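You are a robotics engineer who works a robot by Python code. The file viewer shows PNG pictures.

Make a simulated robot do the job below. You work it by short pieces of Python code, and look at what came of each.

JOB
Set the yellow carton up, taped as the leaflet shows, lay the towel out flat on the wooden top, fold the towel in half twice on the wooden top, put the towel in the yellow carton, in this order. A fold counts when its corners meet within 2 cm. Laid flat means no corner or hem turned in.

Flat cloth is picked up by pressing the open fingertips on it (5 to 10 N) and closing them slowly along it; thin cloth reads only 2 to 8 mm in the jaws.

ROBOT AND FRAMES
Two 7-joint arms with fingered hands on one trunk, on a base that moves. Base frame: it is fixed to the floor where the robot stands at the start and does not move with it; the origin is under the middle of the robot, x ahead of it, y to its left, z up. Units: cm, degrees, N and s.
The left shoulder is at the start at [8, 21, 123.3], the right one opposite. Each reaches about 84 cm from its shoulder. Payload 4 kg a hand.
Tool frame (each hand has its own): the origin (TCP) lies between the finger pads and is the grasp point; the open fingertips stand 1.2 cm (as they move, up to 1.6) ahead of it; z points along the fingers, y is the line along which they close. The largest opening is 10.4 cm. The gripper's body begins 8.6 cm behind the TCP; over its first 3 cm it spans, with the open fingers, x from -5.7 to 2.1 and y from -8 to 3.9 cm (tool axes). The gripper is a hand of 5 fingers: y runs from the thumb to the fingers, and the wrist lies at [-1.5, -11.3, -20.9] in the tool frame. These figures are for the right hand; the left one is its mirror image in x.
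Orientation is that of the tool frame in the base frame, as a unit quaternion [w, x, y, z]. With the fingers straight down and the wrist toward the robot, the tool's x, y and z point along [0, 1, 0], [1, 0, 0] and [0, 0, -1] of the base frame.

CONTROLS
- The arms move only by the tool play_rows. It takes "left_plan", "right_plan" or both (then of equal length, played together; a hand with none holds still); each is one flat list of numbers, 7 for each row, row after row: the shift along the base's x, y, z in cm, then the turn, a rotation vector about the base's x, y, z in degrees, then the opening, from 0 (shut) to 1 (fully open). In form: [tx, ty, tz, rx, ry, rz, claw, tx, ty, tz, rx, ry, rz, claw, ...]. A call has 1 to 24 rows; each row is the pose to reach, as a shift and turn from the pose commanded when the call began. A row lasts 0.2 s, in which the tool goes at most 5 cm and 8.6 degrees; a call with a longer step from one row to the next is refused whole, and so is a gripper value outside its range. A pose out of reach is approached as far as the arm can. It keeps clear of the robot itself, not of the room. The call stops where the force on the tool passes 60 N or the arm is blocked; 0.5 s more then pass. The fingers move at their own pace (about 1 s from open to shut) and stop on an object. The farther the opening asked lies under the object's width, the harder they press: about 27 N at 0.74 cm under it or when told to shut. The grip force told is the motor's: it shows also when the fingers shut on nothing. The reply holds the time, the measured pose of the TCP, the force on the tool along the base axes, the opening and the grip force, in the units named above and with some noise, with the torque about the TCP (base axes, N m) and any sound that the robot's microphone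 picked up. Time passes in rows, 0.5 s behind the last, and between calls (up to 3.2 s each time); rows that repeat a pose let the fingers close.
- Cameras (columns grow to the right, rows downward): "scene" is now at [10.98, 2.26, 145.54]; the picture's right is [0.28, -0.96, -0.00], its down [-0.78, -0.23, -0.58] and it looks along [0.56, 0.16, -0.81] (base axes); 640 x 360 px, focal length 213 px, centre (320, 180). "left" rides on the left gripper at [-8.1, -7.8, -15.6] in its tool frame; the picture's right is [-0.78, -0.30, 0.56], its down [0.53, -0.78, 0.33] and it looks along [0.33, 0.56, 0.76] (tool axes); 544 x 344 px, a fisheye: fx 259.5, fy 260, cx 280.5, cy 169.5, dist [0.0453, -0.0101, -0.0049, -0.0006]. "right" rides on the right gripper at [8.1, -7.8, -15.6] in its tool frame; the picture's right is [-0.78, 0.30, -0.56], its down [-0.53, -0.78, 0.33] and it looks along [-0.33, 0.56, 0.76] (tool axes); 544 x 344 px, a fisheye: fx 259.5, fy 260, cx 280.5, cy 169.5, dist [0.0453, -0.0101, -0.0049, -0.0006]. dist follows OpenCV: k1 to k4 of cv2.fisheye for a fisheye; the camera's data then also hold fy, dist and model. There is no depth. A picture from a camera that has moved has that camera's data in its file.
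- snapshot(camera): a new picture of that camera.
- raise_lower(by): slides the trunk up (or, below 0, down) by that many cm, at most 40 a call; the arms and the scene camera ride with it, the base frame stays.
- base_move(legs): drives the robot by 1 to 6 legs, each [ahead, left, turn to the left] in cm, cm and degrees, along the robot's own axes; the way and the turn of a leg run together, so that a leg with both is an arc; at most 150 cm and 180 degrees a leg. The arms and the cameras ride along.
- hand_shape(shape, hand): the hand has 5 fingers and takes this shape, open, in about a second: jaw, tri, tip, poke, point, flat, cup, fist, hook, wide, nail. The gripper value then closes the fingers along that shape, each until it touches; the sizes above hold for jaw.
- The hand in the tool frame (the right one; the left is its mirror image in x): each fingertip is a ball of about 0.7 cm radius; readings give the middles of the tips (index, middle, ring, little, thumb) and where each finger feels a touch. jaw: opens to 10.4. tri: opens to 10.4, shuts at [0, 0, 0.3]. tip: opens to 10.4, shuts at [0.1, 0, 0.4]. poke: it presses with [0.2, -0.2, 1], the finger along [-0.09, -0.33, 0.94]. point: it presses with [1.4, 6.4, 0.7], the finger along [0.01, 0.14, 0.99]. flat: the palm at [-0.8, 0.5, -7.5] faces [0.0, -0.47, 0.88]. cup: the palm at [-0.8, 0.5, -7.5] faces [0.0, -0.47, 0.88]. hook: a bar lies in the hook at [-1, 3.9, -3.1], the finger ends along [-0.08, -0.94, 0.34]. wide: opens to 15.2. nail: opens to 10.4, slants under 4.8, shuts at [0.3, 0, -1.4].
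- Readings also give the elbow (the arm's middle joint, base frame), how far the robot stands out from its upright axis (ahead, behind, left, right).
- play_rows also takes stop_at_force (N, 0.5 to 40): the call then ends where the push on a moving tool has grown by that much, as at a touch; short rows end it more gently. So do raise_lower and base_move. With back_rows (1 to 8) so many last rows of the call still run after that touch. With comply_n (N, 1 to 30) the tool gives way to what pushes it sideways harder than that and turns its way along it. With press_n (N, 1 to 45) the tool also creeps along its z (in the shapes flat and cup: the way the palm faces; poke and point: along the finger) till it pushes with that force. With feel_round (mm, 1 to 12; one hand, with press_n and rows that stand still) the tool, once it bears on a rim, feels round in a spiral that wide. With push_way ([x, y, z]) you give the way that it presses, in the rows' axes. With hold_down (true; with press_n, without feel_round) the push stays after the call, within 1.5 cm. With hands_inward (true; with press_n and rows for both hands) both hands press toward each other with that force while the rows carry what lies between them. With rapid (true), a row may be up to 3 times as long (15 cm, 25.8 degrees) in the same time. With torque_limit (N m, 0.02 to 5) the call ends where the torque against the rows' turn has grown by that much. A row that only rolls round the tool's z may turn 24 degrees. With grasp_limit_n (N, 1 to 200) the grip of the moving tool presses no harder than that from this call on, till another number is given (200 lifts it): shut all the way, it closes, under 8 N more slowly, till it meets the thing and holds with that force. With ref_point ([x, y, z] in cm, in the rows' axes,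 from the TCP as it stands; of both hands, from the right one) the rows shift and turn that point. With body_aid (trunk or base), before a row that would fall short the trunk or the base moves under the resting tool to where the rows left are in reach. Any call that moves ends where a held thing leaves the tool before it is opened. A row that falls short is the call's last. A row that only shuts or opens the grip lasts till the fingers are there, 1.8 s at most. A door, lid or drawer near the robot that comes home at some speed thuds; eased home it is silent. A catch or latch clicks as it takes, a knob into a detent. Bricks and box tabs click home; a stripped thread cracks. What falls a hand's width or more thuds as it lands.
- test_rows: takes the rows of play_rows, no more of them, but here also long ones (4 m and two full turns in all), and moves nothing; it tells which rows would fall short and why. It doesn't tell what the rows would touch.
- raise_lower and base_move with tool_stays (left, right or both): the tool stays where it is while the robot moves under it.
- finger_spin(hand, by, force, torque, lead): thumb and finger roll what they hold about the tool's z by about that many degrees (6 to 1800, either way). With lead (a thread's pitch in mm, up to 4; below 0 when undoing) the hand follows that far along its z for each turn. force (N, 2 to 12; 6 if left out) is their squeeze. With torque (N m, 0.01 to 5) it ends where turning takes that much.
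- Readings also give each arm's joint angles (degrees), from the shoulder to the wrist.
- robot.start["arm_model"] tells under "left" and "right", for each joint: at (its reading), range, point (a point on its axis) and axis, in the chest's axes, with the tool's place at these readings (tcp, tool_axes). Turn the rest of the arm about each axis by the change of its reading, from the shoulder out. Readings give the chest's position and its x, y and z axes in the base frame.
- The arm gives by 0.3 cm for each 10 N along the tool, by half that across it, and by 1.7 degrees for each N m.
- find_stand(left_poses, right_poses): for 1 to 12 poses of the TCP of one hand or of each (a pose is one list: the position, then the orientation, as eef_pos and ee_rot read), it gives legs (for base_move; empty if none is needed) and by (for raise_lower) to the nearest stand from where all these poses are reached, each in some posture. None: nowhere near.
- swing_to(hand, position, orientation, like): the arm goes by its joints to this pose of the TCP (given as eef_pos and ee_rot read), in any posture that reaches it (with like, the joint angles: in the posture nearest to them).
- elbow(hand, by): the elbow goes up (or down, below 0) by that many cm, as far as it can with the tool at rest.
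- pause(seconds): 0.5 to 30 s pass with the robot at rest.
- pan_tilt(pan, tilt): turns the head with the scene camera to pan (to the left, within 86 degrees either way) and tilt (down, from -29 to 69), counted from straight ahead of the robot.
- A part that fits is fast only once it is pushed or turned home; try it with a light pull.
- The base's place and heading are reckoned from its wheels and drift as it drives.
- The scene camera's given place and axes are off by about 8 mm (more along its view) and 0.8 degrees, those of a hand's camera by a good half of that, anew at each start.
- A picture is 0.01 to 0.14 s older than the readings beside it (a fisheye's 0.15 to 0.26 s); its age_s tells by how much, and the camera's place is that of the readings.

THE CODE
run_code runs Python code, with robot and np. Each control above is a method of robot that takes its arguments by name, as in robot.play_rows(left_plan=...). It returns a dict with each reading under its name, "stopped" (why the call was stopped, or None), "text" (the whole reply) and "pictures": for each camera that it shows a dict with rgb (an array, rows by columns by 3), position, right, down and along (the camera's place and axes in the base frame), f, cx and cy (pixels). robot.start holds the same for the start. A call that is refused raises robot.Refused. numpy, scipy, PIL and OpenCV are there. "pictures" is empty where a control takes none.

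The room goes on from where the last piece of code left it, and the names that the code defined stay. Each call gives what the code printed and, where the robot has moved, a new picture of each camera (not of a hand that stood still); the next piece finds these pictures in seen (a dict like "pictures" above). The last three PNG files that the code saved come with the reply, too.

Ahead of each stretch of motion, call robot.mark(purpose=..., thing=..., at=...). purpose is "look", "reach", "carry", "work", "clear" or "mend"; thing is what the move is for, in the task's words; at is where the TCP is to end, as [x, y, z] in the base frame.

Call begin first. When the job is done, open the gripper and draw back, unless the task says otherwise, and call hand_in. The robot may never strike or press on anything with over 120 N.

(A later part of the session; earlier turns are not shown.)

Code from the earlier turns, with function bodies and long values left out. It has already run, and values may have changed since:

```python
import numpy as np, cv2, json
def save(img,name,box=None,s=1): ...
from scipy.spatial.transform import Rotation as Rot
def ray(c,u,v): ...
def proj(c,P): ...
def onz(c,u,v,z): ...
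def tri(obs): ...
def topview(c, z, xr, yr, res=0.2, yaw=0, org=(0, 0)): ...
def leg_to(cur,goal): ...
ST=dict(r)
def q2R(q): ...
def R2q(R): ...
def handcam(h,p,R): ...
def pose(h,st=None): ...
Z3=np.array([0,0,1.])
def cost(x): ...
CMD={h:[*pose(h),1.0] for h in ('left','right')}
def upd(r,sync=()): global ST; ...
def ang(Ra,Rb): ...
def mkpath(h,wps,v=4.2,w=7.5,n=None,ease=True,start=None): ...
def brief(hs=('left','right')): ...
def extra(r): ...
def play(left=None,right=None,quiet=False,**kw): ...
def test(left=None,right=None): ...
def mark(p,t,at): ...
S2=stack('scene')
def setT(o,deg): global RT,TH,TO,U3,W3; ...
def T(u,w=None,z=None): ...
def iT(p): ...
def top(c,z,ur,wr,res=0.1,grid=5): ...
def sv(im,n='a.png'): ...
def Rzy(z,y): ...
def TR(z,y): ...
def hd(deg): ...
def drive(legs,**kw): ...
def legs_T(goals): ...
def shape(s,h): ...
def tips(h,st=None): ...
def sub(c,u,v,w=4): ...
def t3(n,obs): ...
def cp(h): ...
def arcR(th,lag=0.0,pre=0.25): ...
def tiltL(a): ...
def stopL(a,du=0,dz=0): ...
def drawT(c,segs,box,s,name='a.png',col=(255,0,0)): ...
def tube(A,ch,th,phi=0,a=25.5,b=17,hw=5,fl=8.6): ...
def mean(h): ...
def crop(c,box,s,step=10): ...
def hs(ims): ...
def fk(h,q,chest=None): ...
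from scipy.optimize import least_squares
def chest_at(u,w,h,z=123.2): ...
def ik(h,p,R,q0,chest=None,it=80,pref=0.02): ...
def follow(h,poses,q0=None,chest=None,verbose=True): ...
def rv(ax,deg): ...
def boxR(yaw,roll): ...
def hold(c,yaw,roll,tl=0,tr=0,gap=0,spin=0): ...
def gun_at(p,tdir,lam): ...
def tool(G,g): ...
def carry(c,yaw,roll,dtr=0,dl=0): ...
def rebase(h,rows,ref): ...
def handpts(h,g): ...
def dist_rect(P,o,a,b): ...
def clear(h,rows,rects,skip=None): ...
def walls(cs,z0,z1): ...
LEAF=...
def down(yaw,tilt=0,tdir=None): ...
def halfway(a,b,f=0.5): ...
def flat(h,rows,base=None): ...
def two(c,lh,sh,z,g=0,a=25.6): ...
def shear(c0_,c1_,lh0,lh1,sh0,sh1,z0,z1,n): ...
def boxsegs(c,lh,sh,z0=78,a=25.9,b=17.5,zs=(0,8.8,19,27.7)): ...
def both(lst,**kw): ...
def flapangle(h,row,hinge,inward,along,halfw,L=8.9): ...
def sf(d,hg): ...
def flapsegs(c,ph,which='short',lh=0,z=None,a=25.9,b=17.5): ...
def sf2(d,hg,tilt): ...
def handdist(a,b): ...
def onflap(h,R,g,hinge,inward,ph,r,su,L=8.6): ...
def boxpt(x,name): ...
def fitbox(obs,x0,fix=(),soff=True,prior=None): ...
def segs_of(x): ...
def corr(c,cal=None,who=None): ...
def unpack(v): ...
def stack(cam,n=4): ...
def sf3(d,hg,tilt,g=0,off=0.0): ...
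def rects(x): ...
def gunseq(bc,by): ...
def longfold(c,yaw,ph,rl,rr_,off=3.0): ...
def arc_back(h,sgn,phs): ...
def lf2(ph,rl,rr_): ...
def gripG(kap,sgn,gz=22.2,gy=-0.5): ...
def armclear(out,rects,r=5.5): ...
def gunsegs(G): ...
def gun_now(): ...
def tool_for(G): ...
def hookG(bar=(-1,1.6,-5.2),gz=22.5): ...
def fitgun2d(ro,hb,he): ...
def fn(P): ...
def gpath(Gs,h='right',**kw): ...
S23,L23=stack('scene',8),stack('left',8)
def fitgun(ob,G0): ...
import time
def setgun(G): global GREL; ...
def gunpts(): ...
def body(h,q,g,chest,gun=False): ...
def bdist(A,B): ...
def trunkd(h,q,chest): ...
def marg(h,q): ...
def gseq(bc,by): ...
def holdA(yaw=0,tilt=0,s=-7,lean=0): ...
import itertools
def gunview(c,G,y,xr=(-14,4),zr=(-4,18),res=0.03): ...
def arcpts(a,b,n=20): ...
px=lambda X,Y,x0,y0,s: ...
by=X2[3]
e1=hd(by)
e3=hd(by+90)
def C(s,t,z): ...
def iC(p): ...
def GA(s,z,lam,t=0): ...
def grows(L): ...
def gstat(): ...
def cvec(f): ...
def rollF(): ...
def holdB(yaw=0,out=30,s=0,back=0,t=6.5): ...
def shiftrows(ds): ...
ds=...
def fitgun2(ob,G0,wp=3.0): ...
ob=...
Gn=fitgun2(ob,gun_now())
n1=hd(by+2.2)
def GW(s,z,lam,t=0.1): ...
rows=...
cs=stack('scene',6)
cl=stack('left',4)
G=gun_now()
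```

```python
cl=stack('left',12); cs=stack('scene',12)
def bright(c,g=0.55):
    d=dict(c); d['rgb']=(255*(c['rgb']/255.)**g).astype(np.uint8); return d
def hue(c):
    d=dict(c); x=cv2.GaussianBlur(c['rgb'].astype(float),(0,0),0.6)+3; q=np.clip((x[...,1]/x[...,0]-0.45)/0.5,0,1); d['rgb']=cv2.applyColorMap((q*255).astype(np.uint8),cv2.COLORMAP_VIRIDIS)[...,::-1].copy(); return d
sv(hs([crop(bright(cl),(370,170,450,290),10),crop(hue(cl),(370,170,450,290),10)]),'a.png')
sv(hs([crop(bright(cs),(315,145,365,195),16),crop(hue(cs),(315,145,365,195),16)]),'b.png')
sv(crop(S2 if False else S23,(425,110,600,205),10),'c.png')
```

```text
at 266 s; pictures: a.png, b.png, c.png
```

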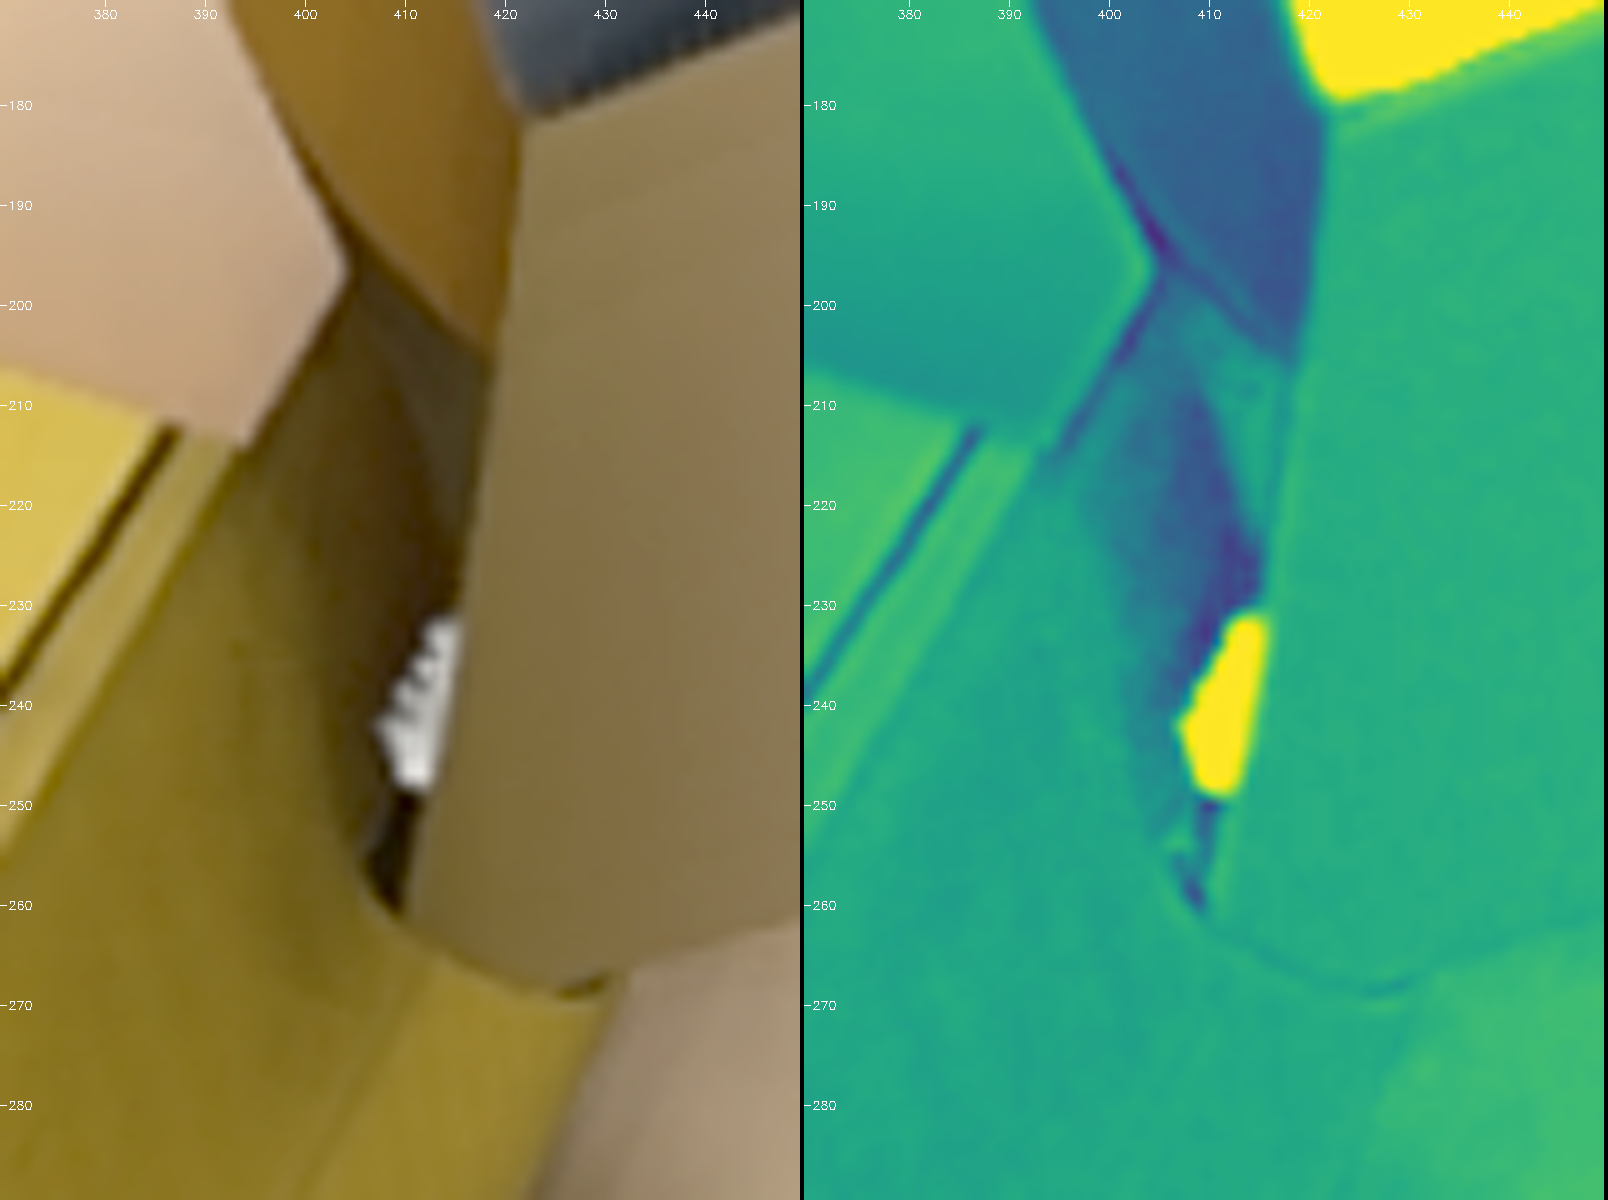

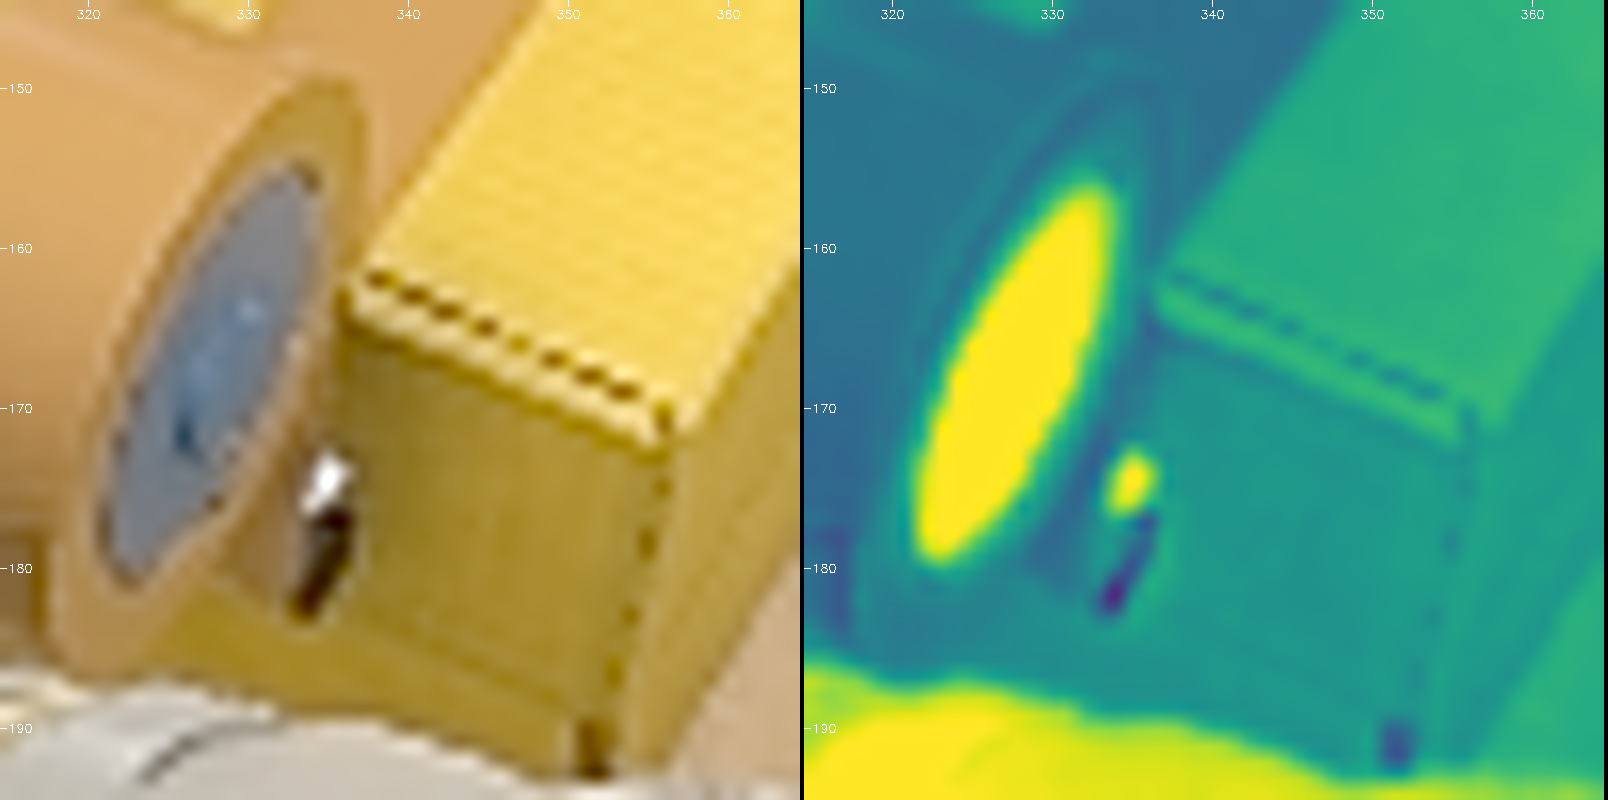

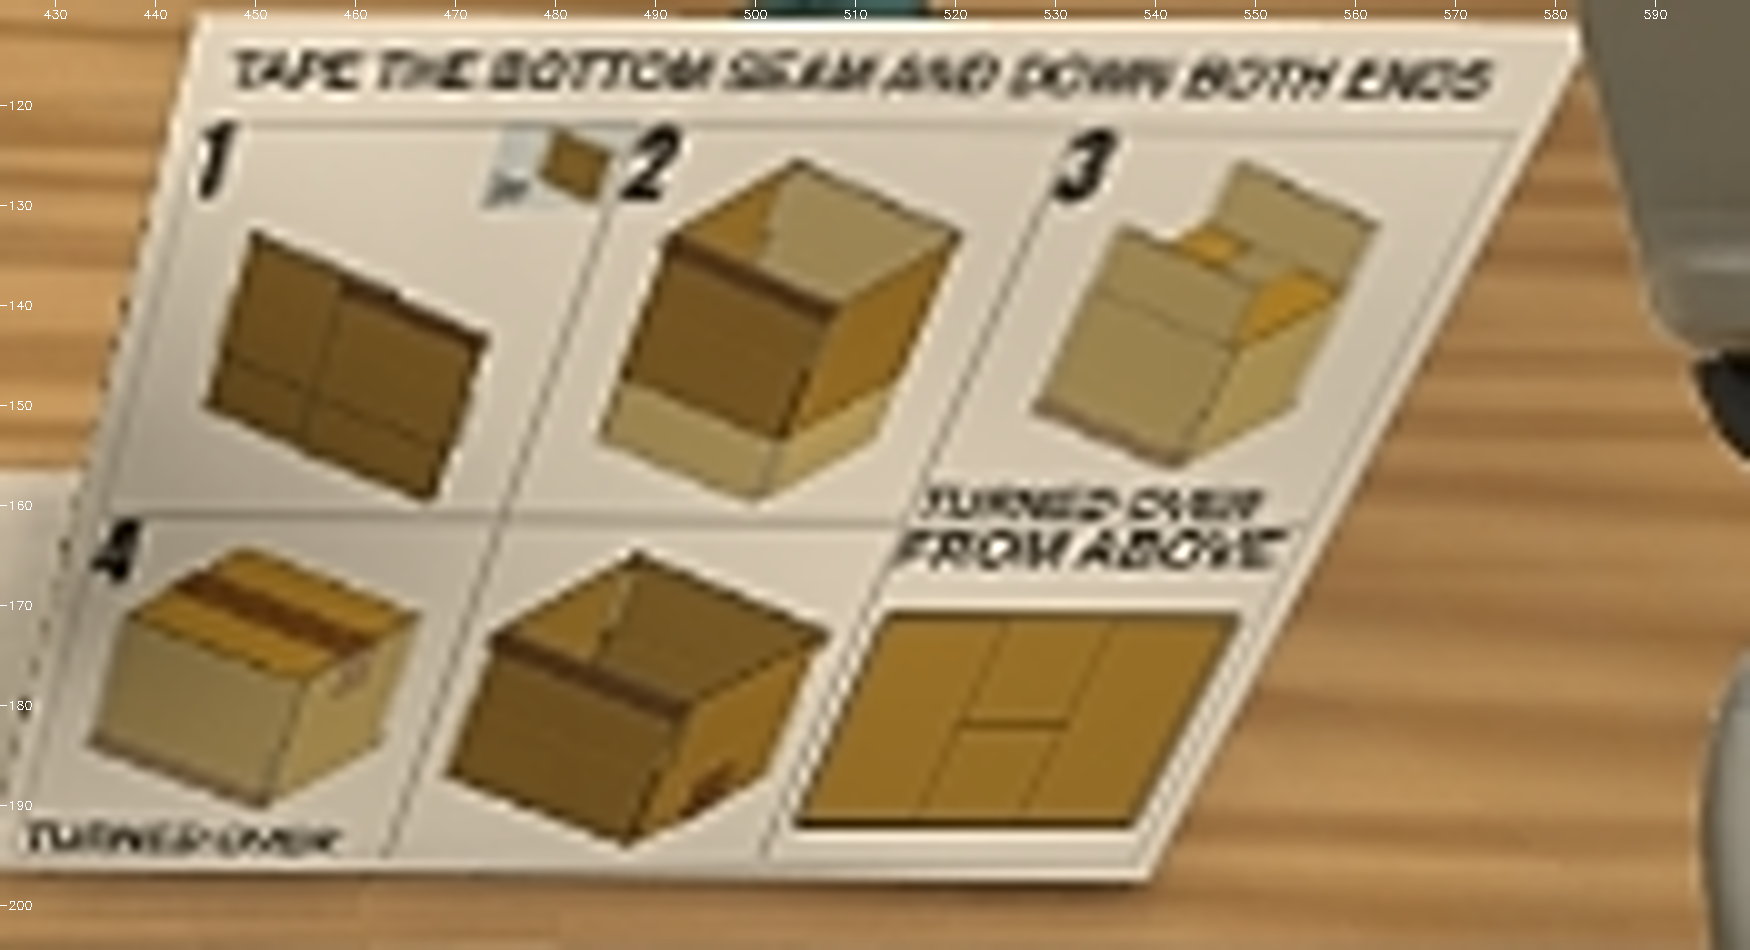

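```python
ob=[(cl,(0,-2.6,0),px(845,910,250,80,5),0.5),(cs,(0,2.6,0),(334.6,179.8),0.7),(cs,(-6.26,2.6,10),(327.3,167.3),1.0)]
Gn=fitgun2(ob,gun_now()); print(iC(Gn[0]),np.array([Gn[1].as_matrix().T@v for v in(e1,e3,Z3)]).T.round(2))
setgun(Gn); CMD['right'][0],CMD['right'][1]=pose('right')
lb=body('left',np.array(ST['left_joint angles']),0,None); ch=(np.array(ST['chest position']),np.array(ST['chest axes']).T)
for lam in(70,80,90):
    rows=gpath([GW(-14.6,92.5,lam),GW(-14.6,97,lam)],v=3,w=5)
    o=follow('right',[x[:2] for x in rows],verbose=False)
    print(lam,'gap',min(bdist(body('right',x[0],0,None,True),lb) for x in o).round(1),'trunk',min(trunkd('right',x[0],ch) for x in o).round(0),o[-1][0].round(0),'wr',iT(o[-1][3][5]).round(0)); test(None,rows)
```

```text
delta [ 0.08 -0.08  0.    1.31 -2.17 -0.06] res [[0.2, 0.0], [-0.3, -0.3], [0.6, -0.2]]
[-14.57  -0.48  91.13] [[-0.6  -0.02 -0.8 ]
 [ 0.01 -1.    0.01]
 [-0.8  -0.01  0.6 ]]
70 gap 3.0 trunk -3.0 [ 18.  48. -99. 127.  -7. -63.  69.] wr [-26.   9. 115.]
every row is in reach
right fingertips at the last pose, as now bent (base frame): [[30.6, 29.9, 108.7], [32.1, 29.3, 108.2], [33.4, 28.5, 107.6], [35.4, 28.6, 106.9], [30.3, 37.0, 111.1]]
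80 gap 3.5 trunk -5.0 [  19.   40. -108.  122.  -23.  -62.   65.] wr [-29.   9. 110.]
every row is in reach
right fingertips at the last pose, as now bent (base frame): [[29.1, 30.6, 103.9], [30.7, 29.9, 103.6], [32.0, 29.1, 103.3], [34.1, 29.2, 102.9], [28.5, 37.8, 105.7]]
90 gap 5.5 trunk -7.0 [  22.   36. -118.  115.  -38.  -60.   65.] wr [-30.  10. 105.]
every row is in reach
right fingertips at the last pose, as now bent (base frame): [[28.4, 30.8, 98.9], [30.0, 30.2, 98.9], [31.4, 29.3, 98.9], [33.4, 29.4, 98.8], [27.5, 38.2, 100.1]]
at 269 s; pictures: scene
```

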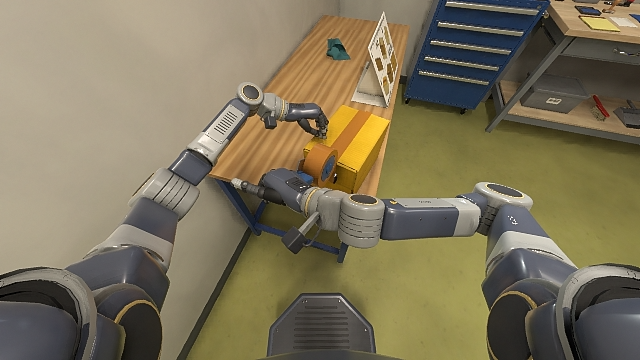

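```python
mark('mend','tape down the near end wall of the yellow carton',tool_for(GW(-14.5,96.5,80))[0])
rows=gpath([GW(-15.3,92.6,63),GW(-15.3,95.6,77),GW(-14.9,96.5,80)],v=2.6,w=5)
r=play(None,rows+rows[-1:]*1,quiet=True); gstat(); print(rollF())
CMD['left'][0],CMD['left'][1]=pose('left')
r=play([tuple(CMD['left'])]*3,None,press_n=20,hold_down=True,push_way=[0,0,-1],quiet=True)
cs=stack('scene',6); cl=stack('left',4); G=gun_now(); gstat()
drawT(cs,gunsegs(G),(280,100,380,220),8,'a.png'); drawT(cl,gunsegs(G)[:16],(250,80,520,344),5,'b.png')
```

```text
> left_still pressing with: 13
  > left_touch: [-, -, [3.03, 0.18, 0.65], -, -]
  > right_touch: [[0.61, -0.59, -6.43], [-1.09, -0.57, -6.02], [-2.68, -0.55, -5.79], [-4.37, 0.37, -4.53], [-0.01, -1.47, -8.99]]
  > right joints allow a turn about the tool's z of: [80.0, -90.0]
roller [-14.98   0.32  96.99] lean 80.7 side -2.6 Fr mean [-3.6 -0.1  0.1] now [-2.9  0.3 -0.2] M [ 0.16  0.87 -0.11] Fl [ 0.6 -0.5 12.4] left [-6.94  6.55 98.66] tips [[-0.96, -6.12], [-0.81, -5.76], [-1.06, -5.49], [-0.4, -4.63]]
(array([-2.9, -0.1, -0.4]), array([ 0.02,  0.17, -0.11]))
  > left_mean force: [0.73, 0.09, 16.82]
  > left_still pressing with: 20
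  > left_touch: [-, [1.16, 0.18, 0.71], [3.11, 0.19, 0.7], -, -]
  > right_mean force: [-2.53, 0.93, -4.71]
  > right_touch: [[0.59, -0.63, -6.41], [-1.06, -0.61, -5.99], [-2.67, -0.69, -5.77], [-4.41, 0.46, -4.49], [-0.04, -1.45, -9.0]]
  > left joints allow a turn about the tool's z of: [30.0, -170.0]
roller [-15.     0.23  96.92] lean 80.5 side -2.4 Fr mean [-2.7 -0.2 -0.7] now [-2.8  0.3 -0.2] M [ 0.17  0.83 -0.06] Fl [ 0.6  0.4 16.8] left [-6.93  6.53 98.62] tips [[-0.96, -6.12], [-0.81, -5.76], [-1.06, -5.49], [-0.4, -4.63]]
at 272 s; pictures: scene, right, a.png, b.png
```

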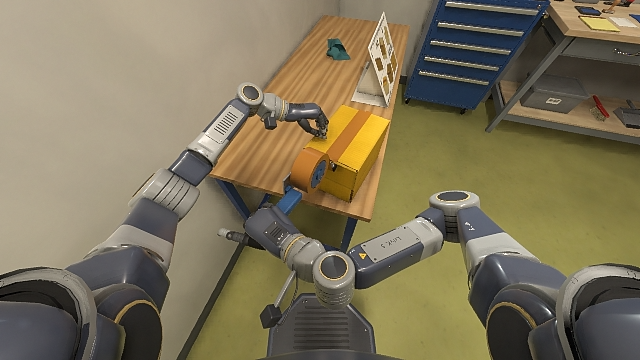

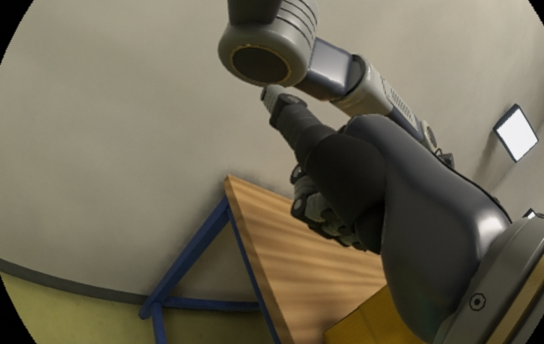

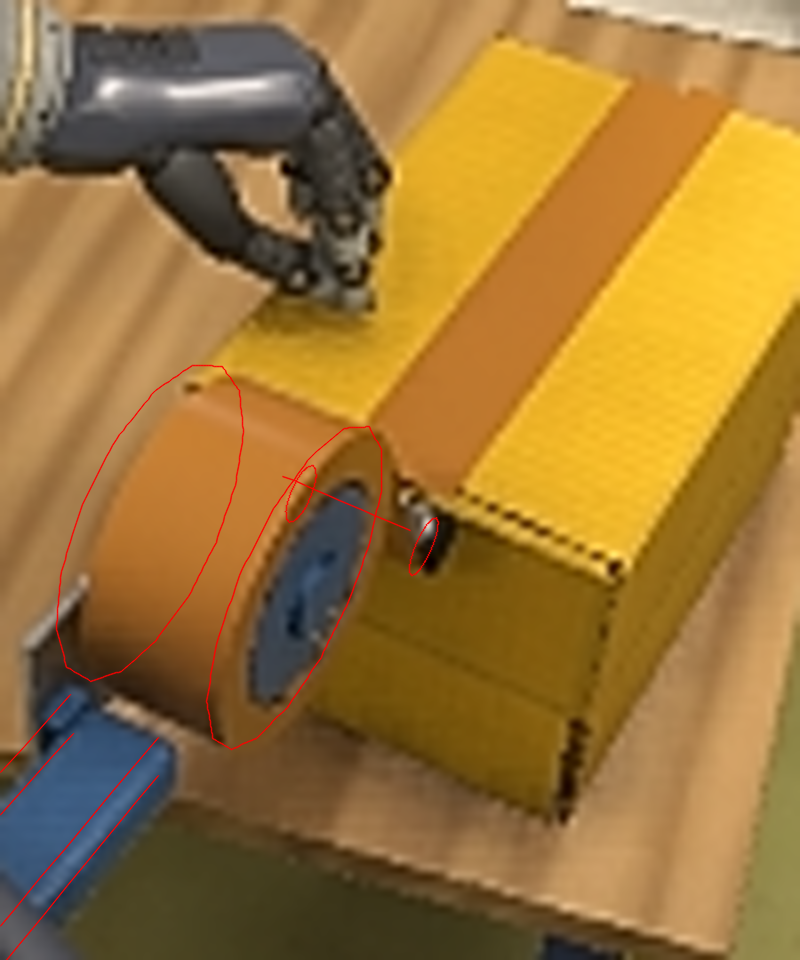

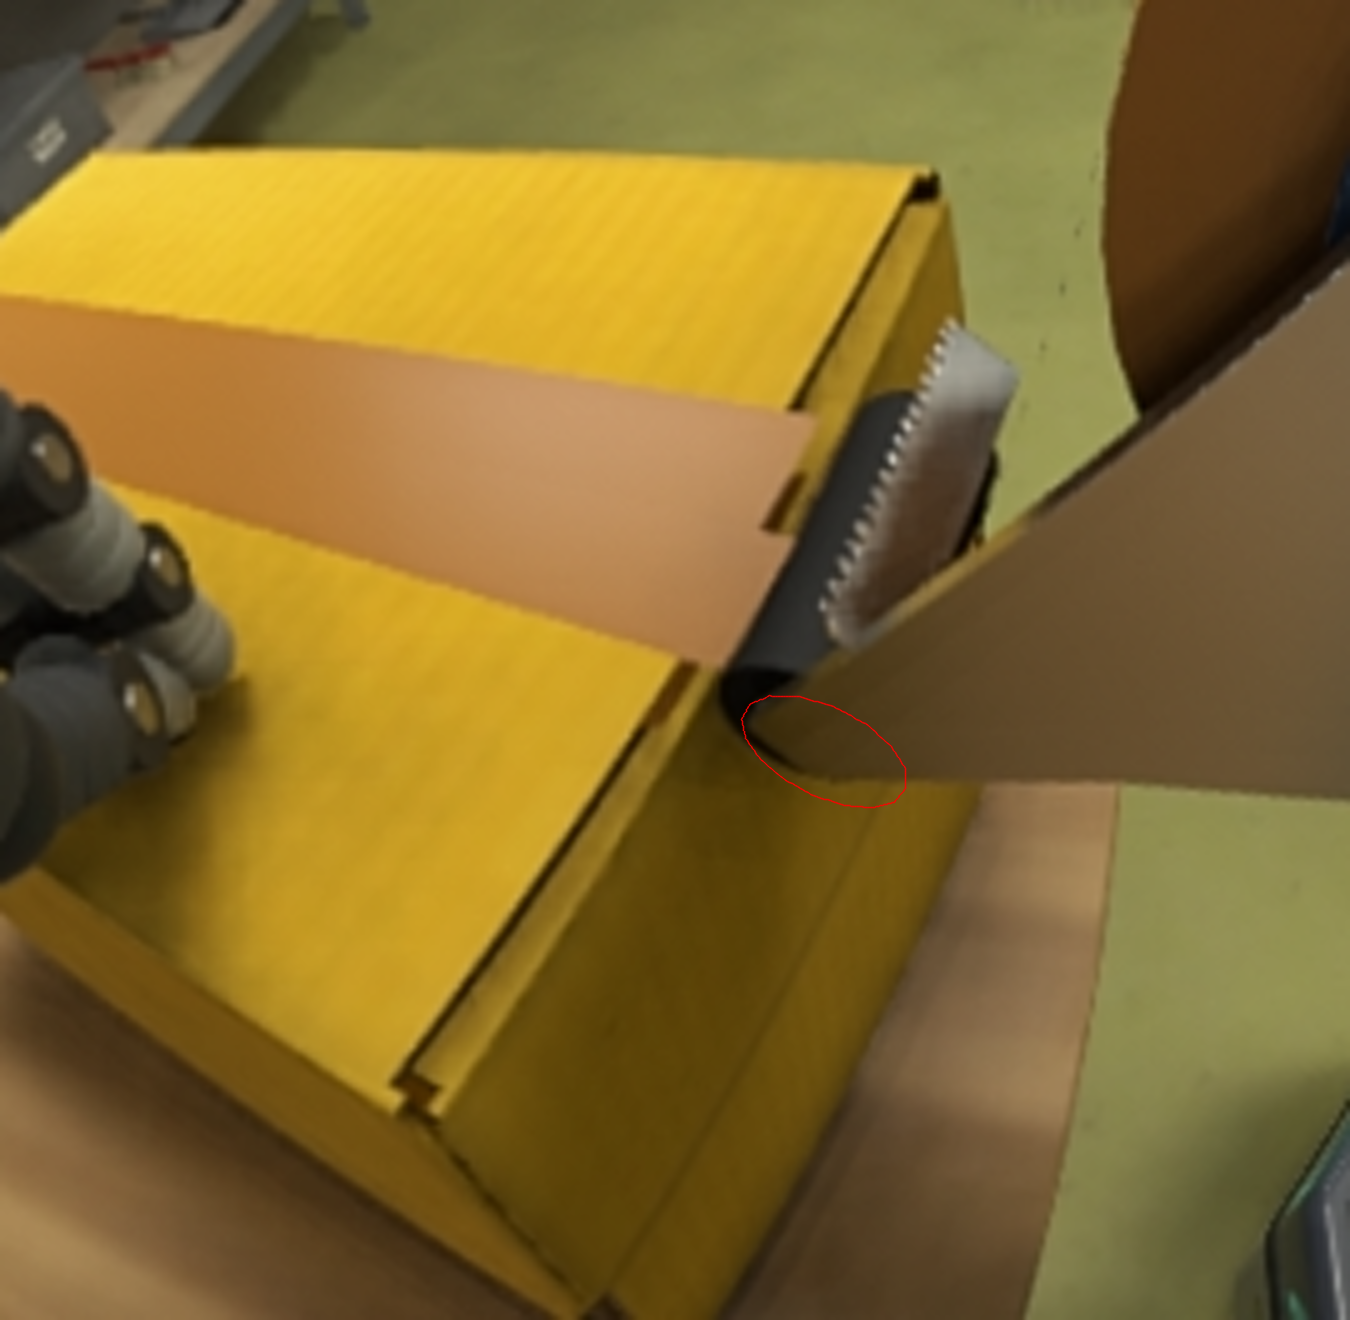

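```python
CMD['right'][0],CMD['right'][1]=pose('right')
rows=shiftrows([(0.1,0,c) for c in(0,0,0,-0.3,-0.8,-1.4,-2.0,-2.6,-3.2,-3.8,-4.3,-4.6,-4.6,-4.6)])
mark('work','tape down the near end wall of the yellow carton',rows[-1][0])
r=play(None,rows,press_n=6.5,push_way=[float(x) for x in RT.apply(n1)]); gstat(); print(rollF())
cs=stack('scene',6); cl=stack('left',4); G=gun_now()
drawT(cs,gunsegs(G),(280,100,380,220),8,'a.png'); drawT(bright(cl,0.7),gunsegs(G)[:16],(250,80,520,344),5,'b.png')
```

```text
> left_mean force: [0.45, -0.4, 19.47]
  > left_still pressing with: 20
  > left_touch: [-, [1.11, 0.2, 0.69], [3.04, 0.25, 0.67], -, -]
  > right_mean force: [-5.79, 2.26, -3.76]
  > right_touch: [[0.66, -0.64, -6.38], [-1.04, -0.63, -5.99], [-2.7, -0.83, -5.8], [-4.45, 0.44, -4.53], [0.02, -1.54, -9.04]]
  > right joints allow a turn about the tool's z of: [240.0, -130.0]
  > heard: rip, rip
right p [31.55 34.24 94.64] err [0. 0. 0.] rerr 0.0 F [-6.0, 2.3, -3.6] w 0.45 gf 27.2 q [18.1, 45.8, -119.3, 116.0, -32.1, -61.0, 81.3]
roller [-14.77   0.19  92.42] lean 80.6 side -2.4 Fr mean [-6.2 -0.3  0.3] now [-6.4 -0.4  0.4] M [ 0.15  0.66 -0.24] Fl [ 0.6 -0.2 19.5] left [-6.94  6.54 98.62] tips [[-0.96, -6.12], [-0.81, -5.76], [-1.06, -5.49], [-0.51, -4.62]]
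(array([-6.4, -0.1,  0.6]), array([ 0.01, -0.04, -0.24]))
at 275 s; pictures: scene, right, a.png, b.png
```

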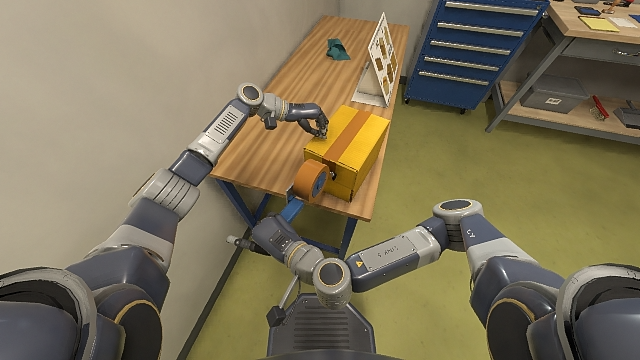

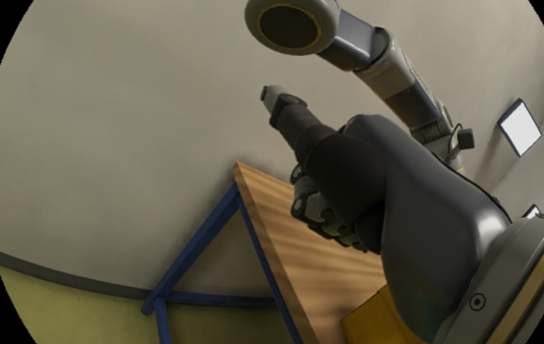

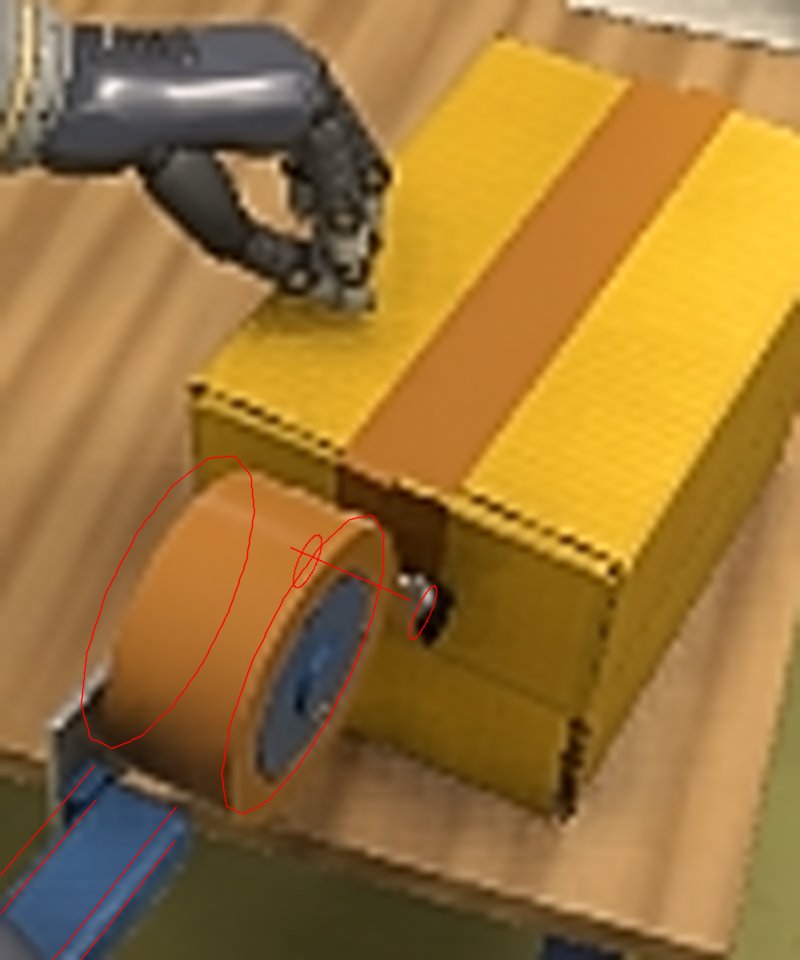

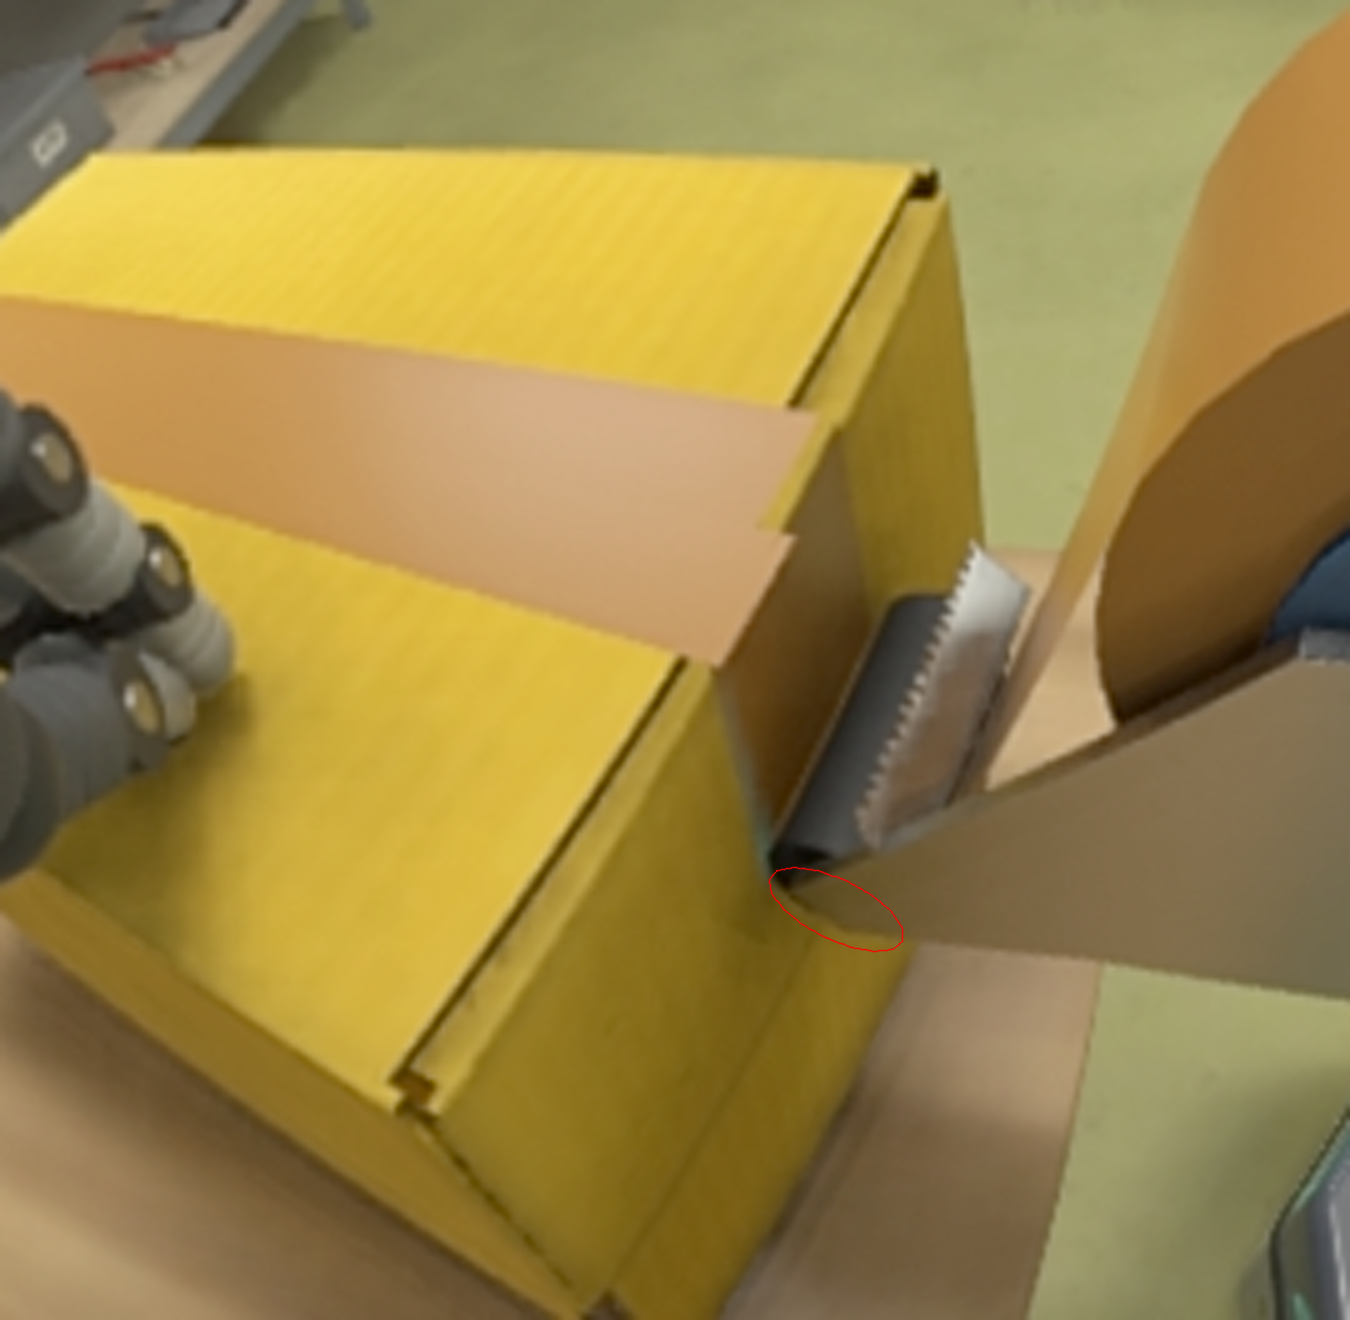

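```python
ob=[(cs,(0,2.6,0),px(433,620,280,100,8),0.7),(cs,(-6.26,2.6,10),px(312,675,280,100,8),1.0),(cl,(0,-2.6,0),px(840,898,250,80,5),0.3),(cl,(-2.15,2.55,1.1),px(975,545,250,80,5),0.15)]
Gn=fitgun2(ob,gun_now()); print(iC(Gn[0]),np.array([Gn[1].as_matrix().T@v for v in(e1,e3,Z3)]).T.round(2)); setgun(Gn)
CUT=[GW(-15.0,91.8,60),GW(-15.0,91.8,27),GW(-19,96,15),GW(-19,104,5)]
o=follow('right',[tool_for(g) for g in CUT]); lb=body('left',np.array(ST['left_joint angles']),0,None); print([round(bdist(body('right',x[0],0,None,True),lb),1) for x in o]); qU=o[-1][0]
def bodyclear(B,rects): 
    P=np.array([iT(p) for p in B[:,:3]]); return (np.min([dist_rect(P,*r_) for r_ in rects],0)-B[:,3]).min().round(1)
TABLE=[(np.array([-1.2,2,78.]),np.array([162,0,0]),np.array([0,68,0]))]
t0=time.time()
for lam in(-50,-62):
  FW=[GW(16,104,-20),GW(16,92,lam),GW(14.3,92,lam),GW(14.3,97.5,lam),GW(12,98.9,lam+20)]
  for u,w,h in itertools.product((12,24,36),(-46,-36),(-20,0)):
    ch=chest_at(u,w,h,123.5)
    o=follow('right',[tool_for(g) for g in FW],q0=qU,chest=ch,verbose=False)
    print(lam,(u,w,h),'err %.1f'%max(max(x[1],x[2]/3) for x in o),'marg',round(min(marg('right',x[0]) for x in o)),'leaf',min(bodyclear(body('right',x[0],0,ch,True),LEAF) for x in o),'table',min(bodyclear(body('right',x[0],0,ch,True),TABLE) for x in o),o[2][0].round(0),o[4][0].round(0))
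print(time.time()-t0)
```

```text
delta [ 0.07  0.   -0.02  0.94 -0.11 -0.98] res [[-0.3, -0.1], [0.2, -0.4], [0.1, -0.2], [0.7, 0.5]]
[-14.76  -0.14  92.3 ] [[-0.17  0.01 -0.99]
 [ 0.02 -1.   -0.01]
 [-0.99 -0.03  0.17]]
r tcp [-20.  29. 103.] err 0.0 0.0 way 0.0 [  25.   56. -103.  125.    1.  -51.   80.] elb [ -7. -17. 107.] wr [-23.   8. 114.]
r tcp [-10.  27. 115.] err 0.0 0.0 way 0.0 [ 41.  89. -93. 114.  76. -16.  70.] elb [ -5. -25. 124.] wr [ -7.   5. 123.]
r tcp [ -9.  27. 122.] err 0.0 0.0 way 0.0 [ 41.  90. -82. 109. 105. -23.  56.] elb [ -5. -25. 124.] wr [ -5.   4. 128.]
r tcp [ -5.  26. 131.] err 0.0 0.0 way 0.0 [ 38.  88. -65.  96. 117. -41.  55.] elb [ -4. -23. 122.] wr [  0.   3. 135.]
[np.float64(4.9), np.float64(3.0), np.float64(5.4), np.float64(5.8)]
-50 (12, -46, -20) err 0.0 marg 36 leaf 4.2 table 9.9 [ 51.  65. -96.  74.  68.  17. 131.] [ 31.  55. -51.  88.  38. -32. 121.]
-50 (12, -46, 0) err 0.0 marg 17 leaf 4.2 table 9.9 [  85.   71. -109.   88.   75.   23.  127.] [  73.  107. -109.  105.  147.   27.   72.]
-50 (12, -36, -20) err 0.0 marg 33 leaf 4.2 table 9.9 [  72.   65. -106.   94.   70.   18.  125.] [ 50.  48. -60. 111.  38. -39. 124.]
-50 (12, -36, 0) err 0.0 marg 4 leaf 4.2 table 9.9 [ 97.  10. -52. 103.  89. -50.  62.] [ 74.  31. -46. 124.  49. -53. 104.]
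-50 (24, -46, -20) err 0.0 marg 26 leaf 4.2 table 9.9 [ 35.  32. -60.  85.  28.  -7. 131.] [  7.  46. -36.  94.  10. -42. 130.]
-50 (24, -46, 0) err 0.0 marg 21 leaf 4.2 table 9.9 [ 82.  27. -80. 101.  44.  -9. 116.] [ 40.  39. -45. 111.  12. -49. 131.]
-50 (24, -36, -20) err 0.0 marg 21 leaf 4.2 table 9.9 [ 71.  25. -90. 106.  33.  -9. 125.] [ 23.  38. -51. 116.   8. -52. 136.]
-50 (24, -36, 0) err 2.4 marg 0 leaf 3.3 table 10.7 [ 107.   44. -108.  116.    0.   -6.  172.] [ 68.  46. -74. 132.   8. -54. 152.]
-50 (36, -46, -20) err 0.0 marg 18 leaf 4.2 table 9.9 [ -6.  21. -24.  88. -12. -13. 152.] [-22.  44. -21.  89. -13. -46. 136.]
-50 (36, -46, 0) err 0.0 marg 22 leaf 4.2 table 9.9 [ 43.   8. -51. 104.  -4. -15. 141.] [ 12.  38. -38. 108. -13. -57. 143.]
-50 (36, -36, -20) err 0.0 marg 20 leaf 4.2 table 9.9 [ 17.   2. -44. 108.  -2. -15. 135.] [-10.  36. -39. 112. -17. -60. 144.]
-50 (36, -36, 0) err 1.6 marg 0 leaf 4.0 table 10.7 [ 107.   24. -123.  123.  -24.  -23.  172.] [ 24.  35. -58. 128. -19. -71. 150.]
-62 (12, -46, -20) err 0.0 marg 20 leaf 1.4 table 7.6 [  49.   64. -106.   63.   66.   33.  148.] [ 39.  51. -56.  85.  53. -20. 115.]
-62 (12, -46, 0) err 0.0 marg 21 leaf 1.4 table 7.6 [  83.   68. -116.   77.   70.   38.  145.] [  81.   88. -104.  100.  125.   20.   86.]
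-62 (12, -36, -20) err 0.0 marg 26 leaf 1.4 table 7.6 [  69.   65. -116.   83.   66.   35.  142.] [ 61.  44. -68. 106.  52. -24. 119.]
-62 (12, -36, 0) err 0.0 marg 8 leaf 1.3 table 7.6 [ 93.   8. -44.  92. 101. -54.  55.] [ 77.  20. -39. 118.  65. -51.  90.]
-62 (24, -46, -20) err 0.0 marg 26 leaf 1.4 table 7.6 [ 43.  35. -75.  77.  42.  11. 135.] [ 11.  36. -32.  93.  19. -31. 126.]
-62 (24, -46, 0) err 0.0 marg 18 leaf 1.3 table 7.6 [  88.   40. -100.   91.   61.   15.  121.] [ 49.  28. -46. 110.  22. -35. 127.]
-62 (24, -36, -20) err 0.0 marg 21 leaf 1.3 table 7.6 [  77.   33. -104.   96.   47.   11.  128.] [ 34.  26. -53. 116.  17. -37. 131.]
-62 (24, -36, 0) err 0.0 marg 16 leaf 1.4 table 7.6 [ 84. -15. -39. 107.  88. -52.  52.] [ 65.   8. -50. 130.  32. -45. 108.]
-62 (36, -46, -20) err 0.0 marg 18 leaf 1.4 table 7.6 [ -7.  16. -19.  81.   3.   3. 145.] [-28.  33.  -4.  93.  -8. -33. 132.]
-62 (36, -46, 0) err 0.0 marg 19 leaf 1.3 table 7.6 [ 80.   7. -86.  96.  29.   2. 122.] [ 15.  24. -32. 110. -11. -41. 145.]
-62 (36, -36, -20) err 0.0 marg 20 leaf 1.4 table 7.6 [  7.  -4. -27. 101. 106.  -6.  36.] [-10.  20. -29. 115. -15. -43. 145.]
-62 (36, -36, 0) err 0.0 marg 10 leaf 1.3 table 7.6 [  91.   46. -134.  112.   97.   45.   79.] [ 56.  57. -98. 130. 154.  66.  19.]
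3.9815211296081543
at 275 s; pictures: none, as the robot has not moved
```

```python
CMD['right'][0],CMD['right'][1]=pose('right')
rows=gpath([GW(-15.3,92.0,74),GW(-15.2,91.8,55),GW(-15.1,91.8,30)],v=3.6,w=6.5)
mark('work','tape, cut at the near end',rows[-1][0])
r=play(None,rows); gstat(); print(rollF())
rows=gpath([GW(-18,93.5,25),GW(-20,98,14),GW(-19,104,5)],v=3.6,w=6.5)
mark('clear','tape gun',rows[-1][0])
r=play(None,rows); gstat(); print(rollF())
cs=stack('scene',6); cl=stack('left',4); G=gun_now()
drawT(cs,gunsegs(G),(260,60,400,220),6,'a.png'); drawT(bright(cl,0.7),[],(250,80,520,344),5,'b.png')
```

```text
> left_still pressing with: 20
  > left_touch: [-, [1.3, 0.2, 0.85], [3.04, 0.23, 0.6], -, -]
  > right_touch: [[0.63, -0.59, -6.36], [-1.11, -0.61, -6.08], [-2.76, -0.73, -5.66], [-4.35, 0.33, -4.39], [0.1, -1.54, -8.94]]
  > right joints allow a turn about the tool's z of: [170.0, -200.0]
right p [ 41.75  29.78 114.34] err [-0.18 -0.13  0.14] rerr 0.8 F [-6.3, 4.5, 1.4] w 0.44 gf 27.2 q [39.9, 86.5, -92.1, 116.9, 60.7, -18.9, 80.9]
roller [-15.52  -0.11  91.74] lean 29.2 side -1.1 Fr mean [-6.2 -0.3  0.3] now [-7.6  1.5  5.4] M [ 0.    1.04 -0.26] Fl [ 0.6 -0.2 19.5] left [-6.96  6.47 98.64] tips [[-0.96, -6.12], [-0.81, -5.76], [-1.06, -5.49], [-0.62, -4.62]]
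(array([-6.4,  0.3,  6.5]), array([-0.14,  0.45, -0.26]))
  > left_still pressing with: 20
  > left_touch: [-, [1.13, 0.12, 0.78], [3.12, 0.01, 0.73], -, -]
  > right_touch: [[0.53, -0.57, -6.27], [-1.05, -0.65, -5.97], [-2.75, -0.81, -5.78], [-4.87, 1.76, -6.3], [0.01, -1.37, -8.95]]
  > right joints allow a turn about the tool's z of: [20.0, -140.0]
  > heard: snap
right p [ 48.85  26.97 130.88] err [ 0.35 -0.45  0.03] rerr 0.3 F [0.8, -0.1, -3.5] w 0.42 gf 26.9 q [39.2, 90.8, -66.1, 96.1, 120.4, -39.8, 53.4]
roller [-18.36  -0.16 104.06] lean 5.3 side -0.2 Fr mean [-6.2 -0.3  0.3] now [0.8 0.2 0.5] M [0.11 0.4  0.  ] Fl [ 0.6 -0.2 19.5] left [-6.93  6.49 98.62] tips [[-0.96, -6.12], [-0.81, -5.76], [-1.06, -5.49], [-0.63, -4.8]]
(array([-0.2, -0.1,  0.4]), array([-0.05,  0.03,  0.  ]))
at 281 s; pictures: scene, right, a.png, b.png
```

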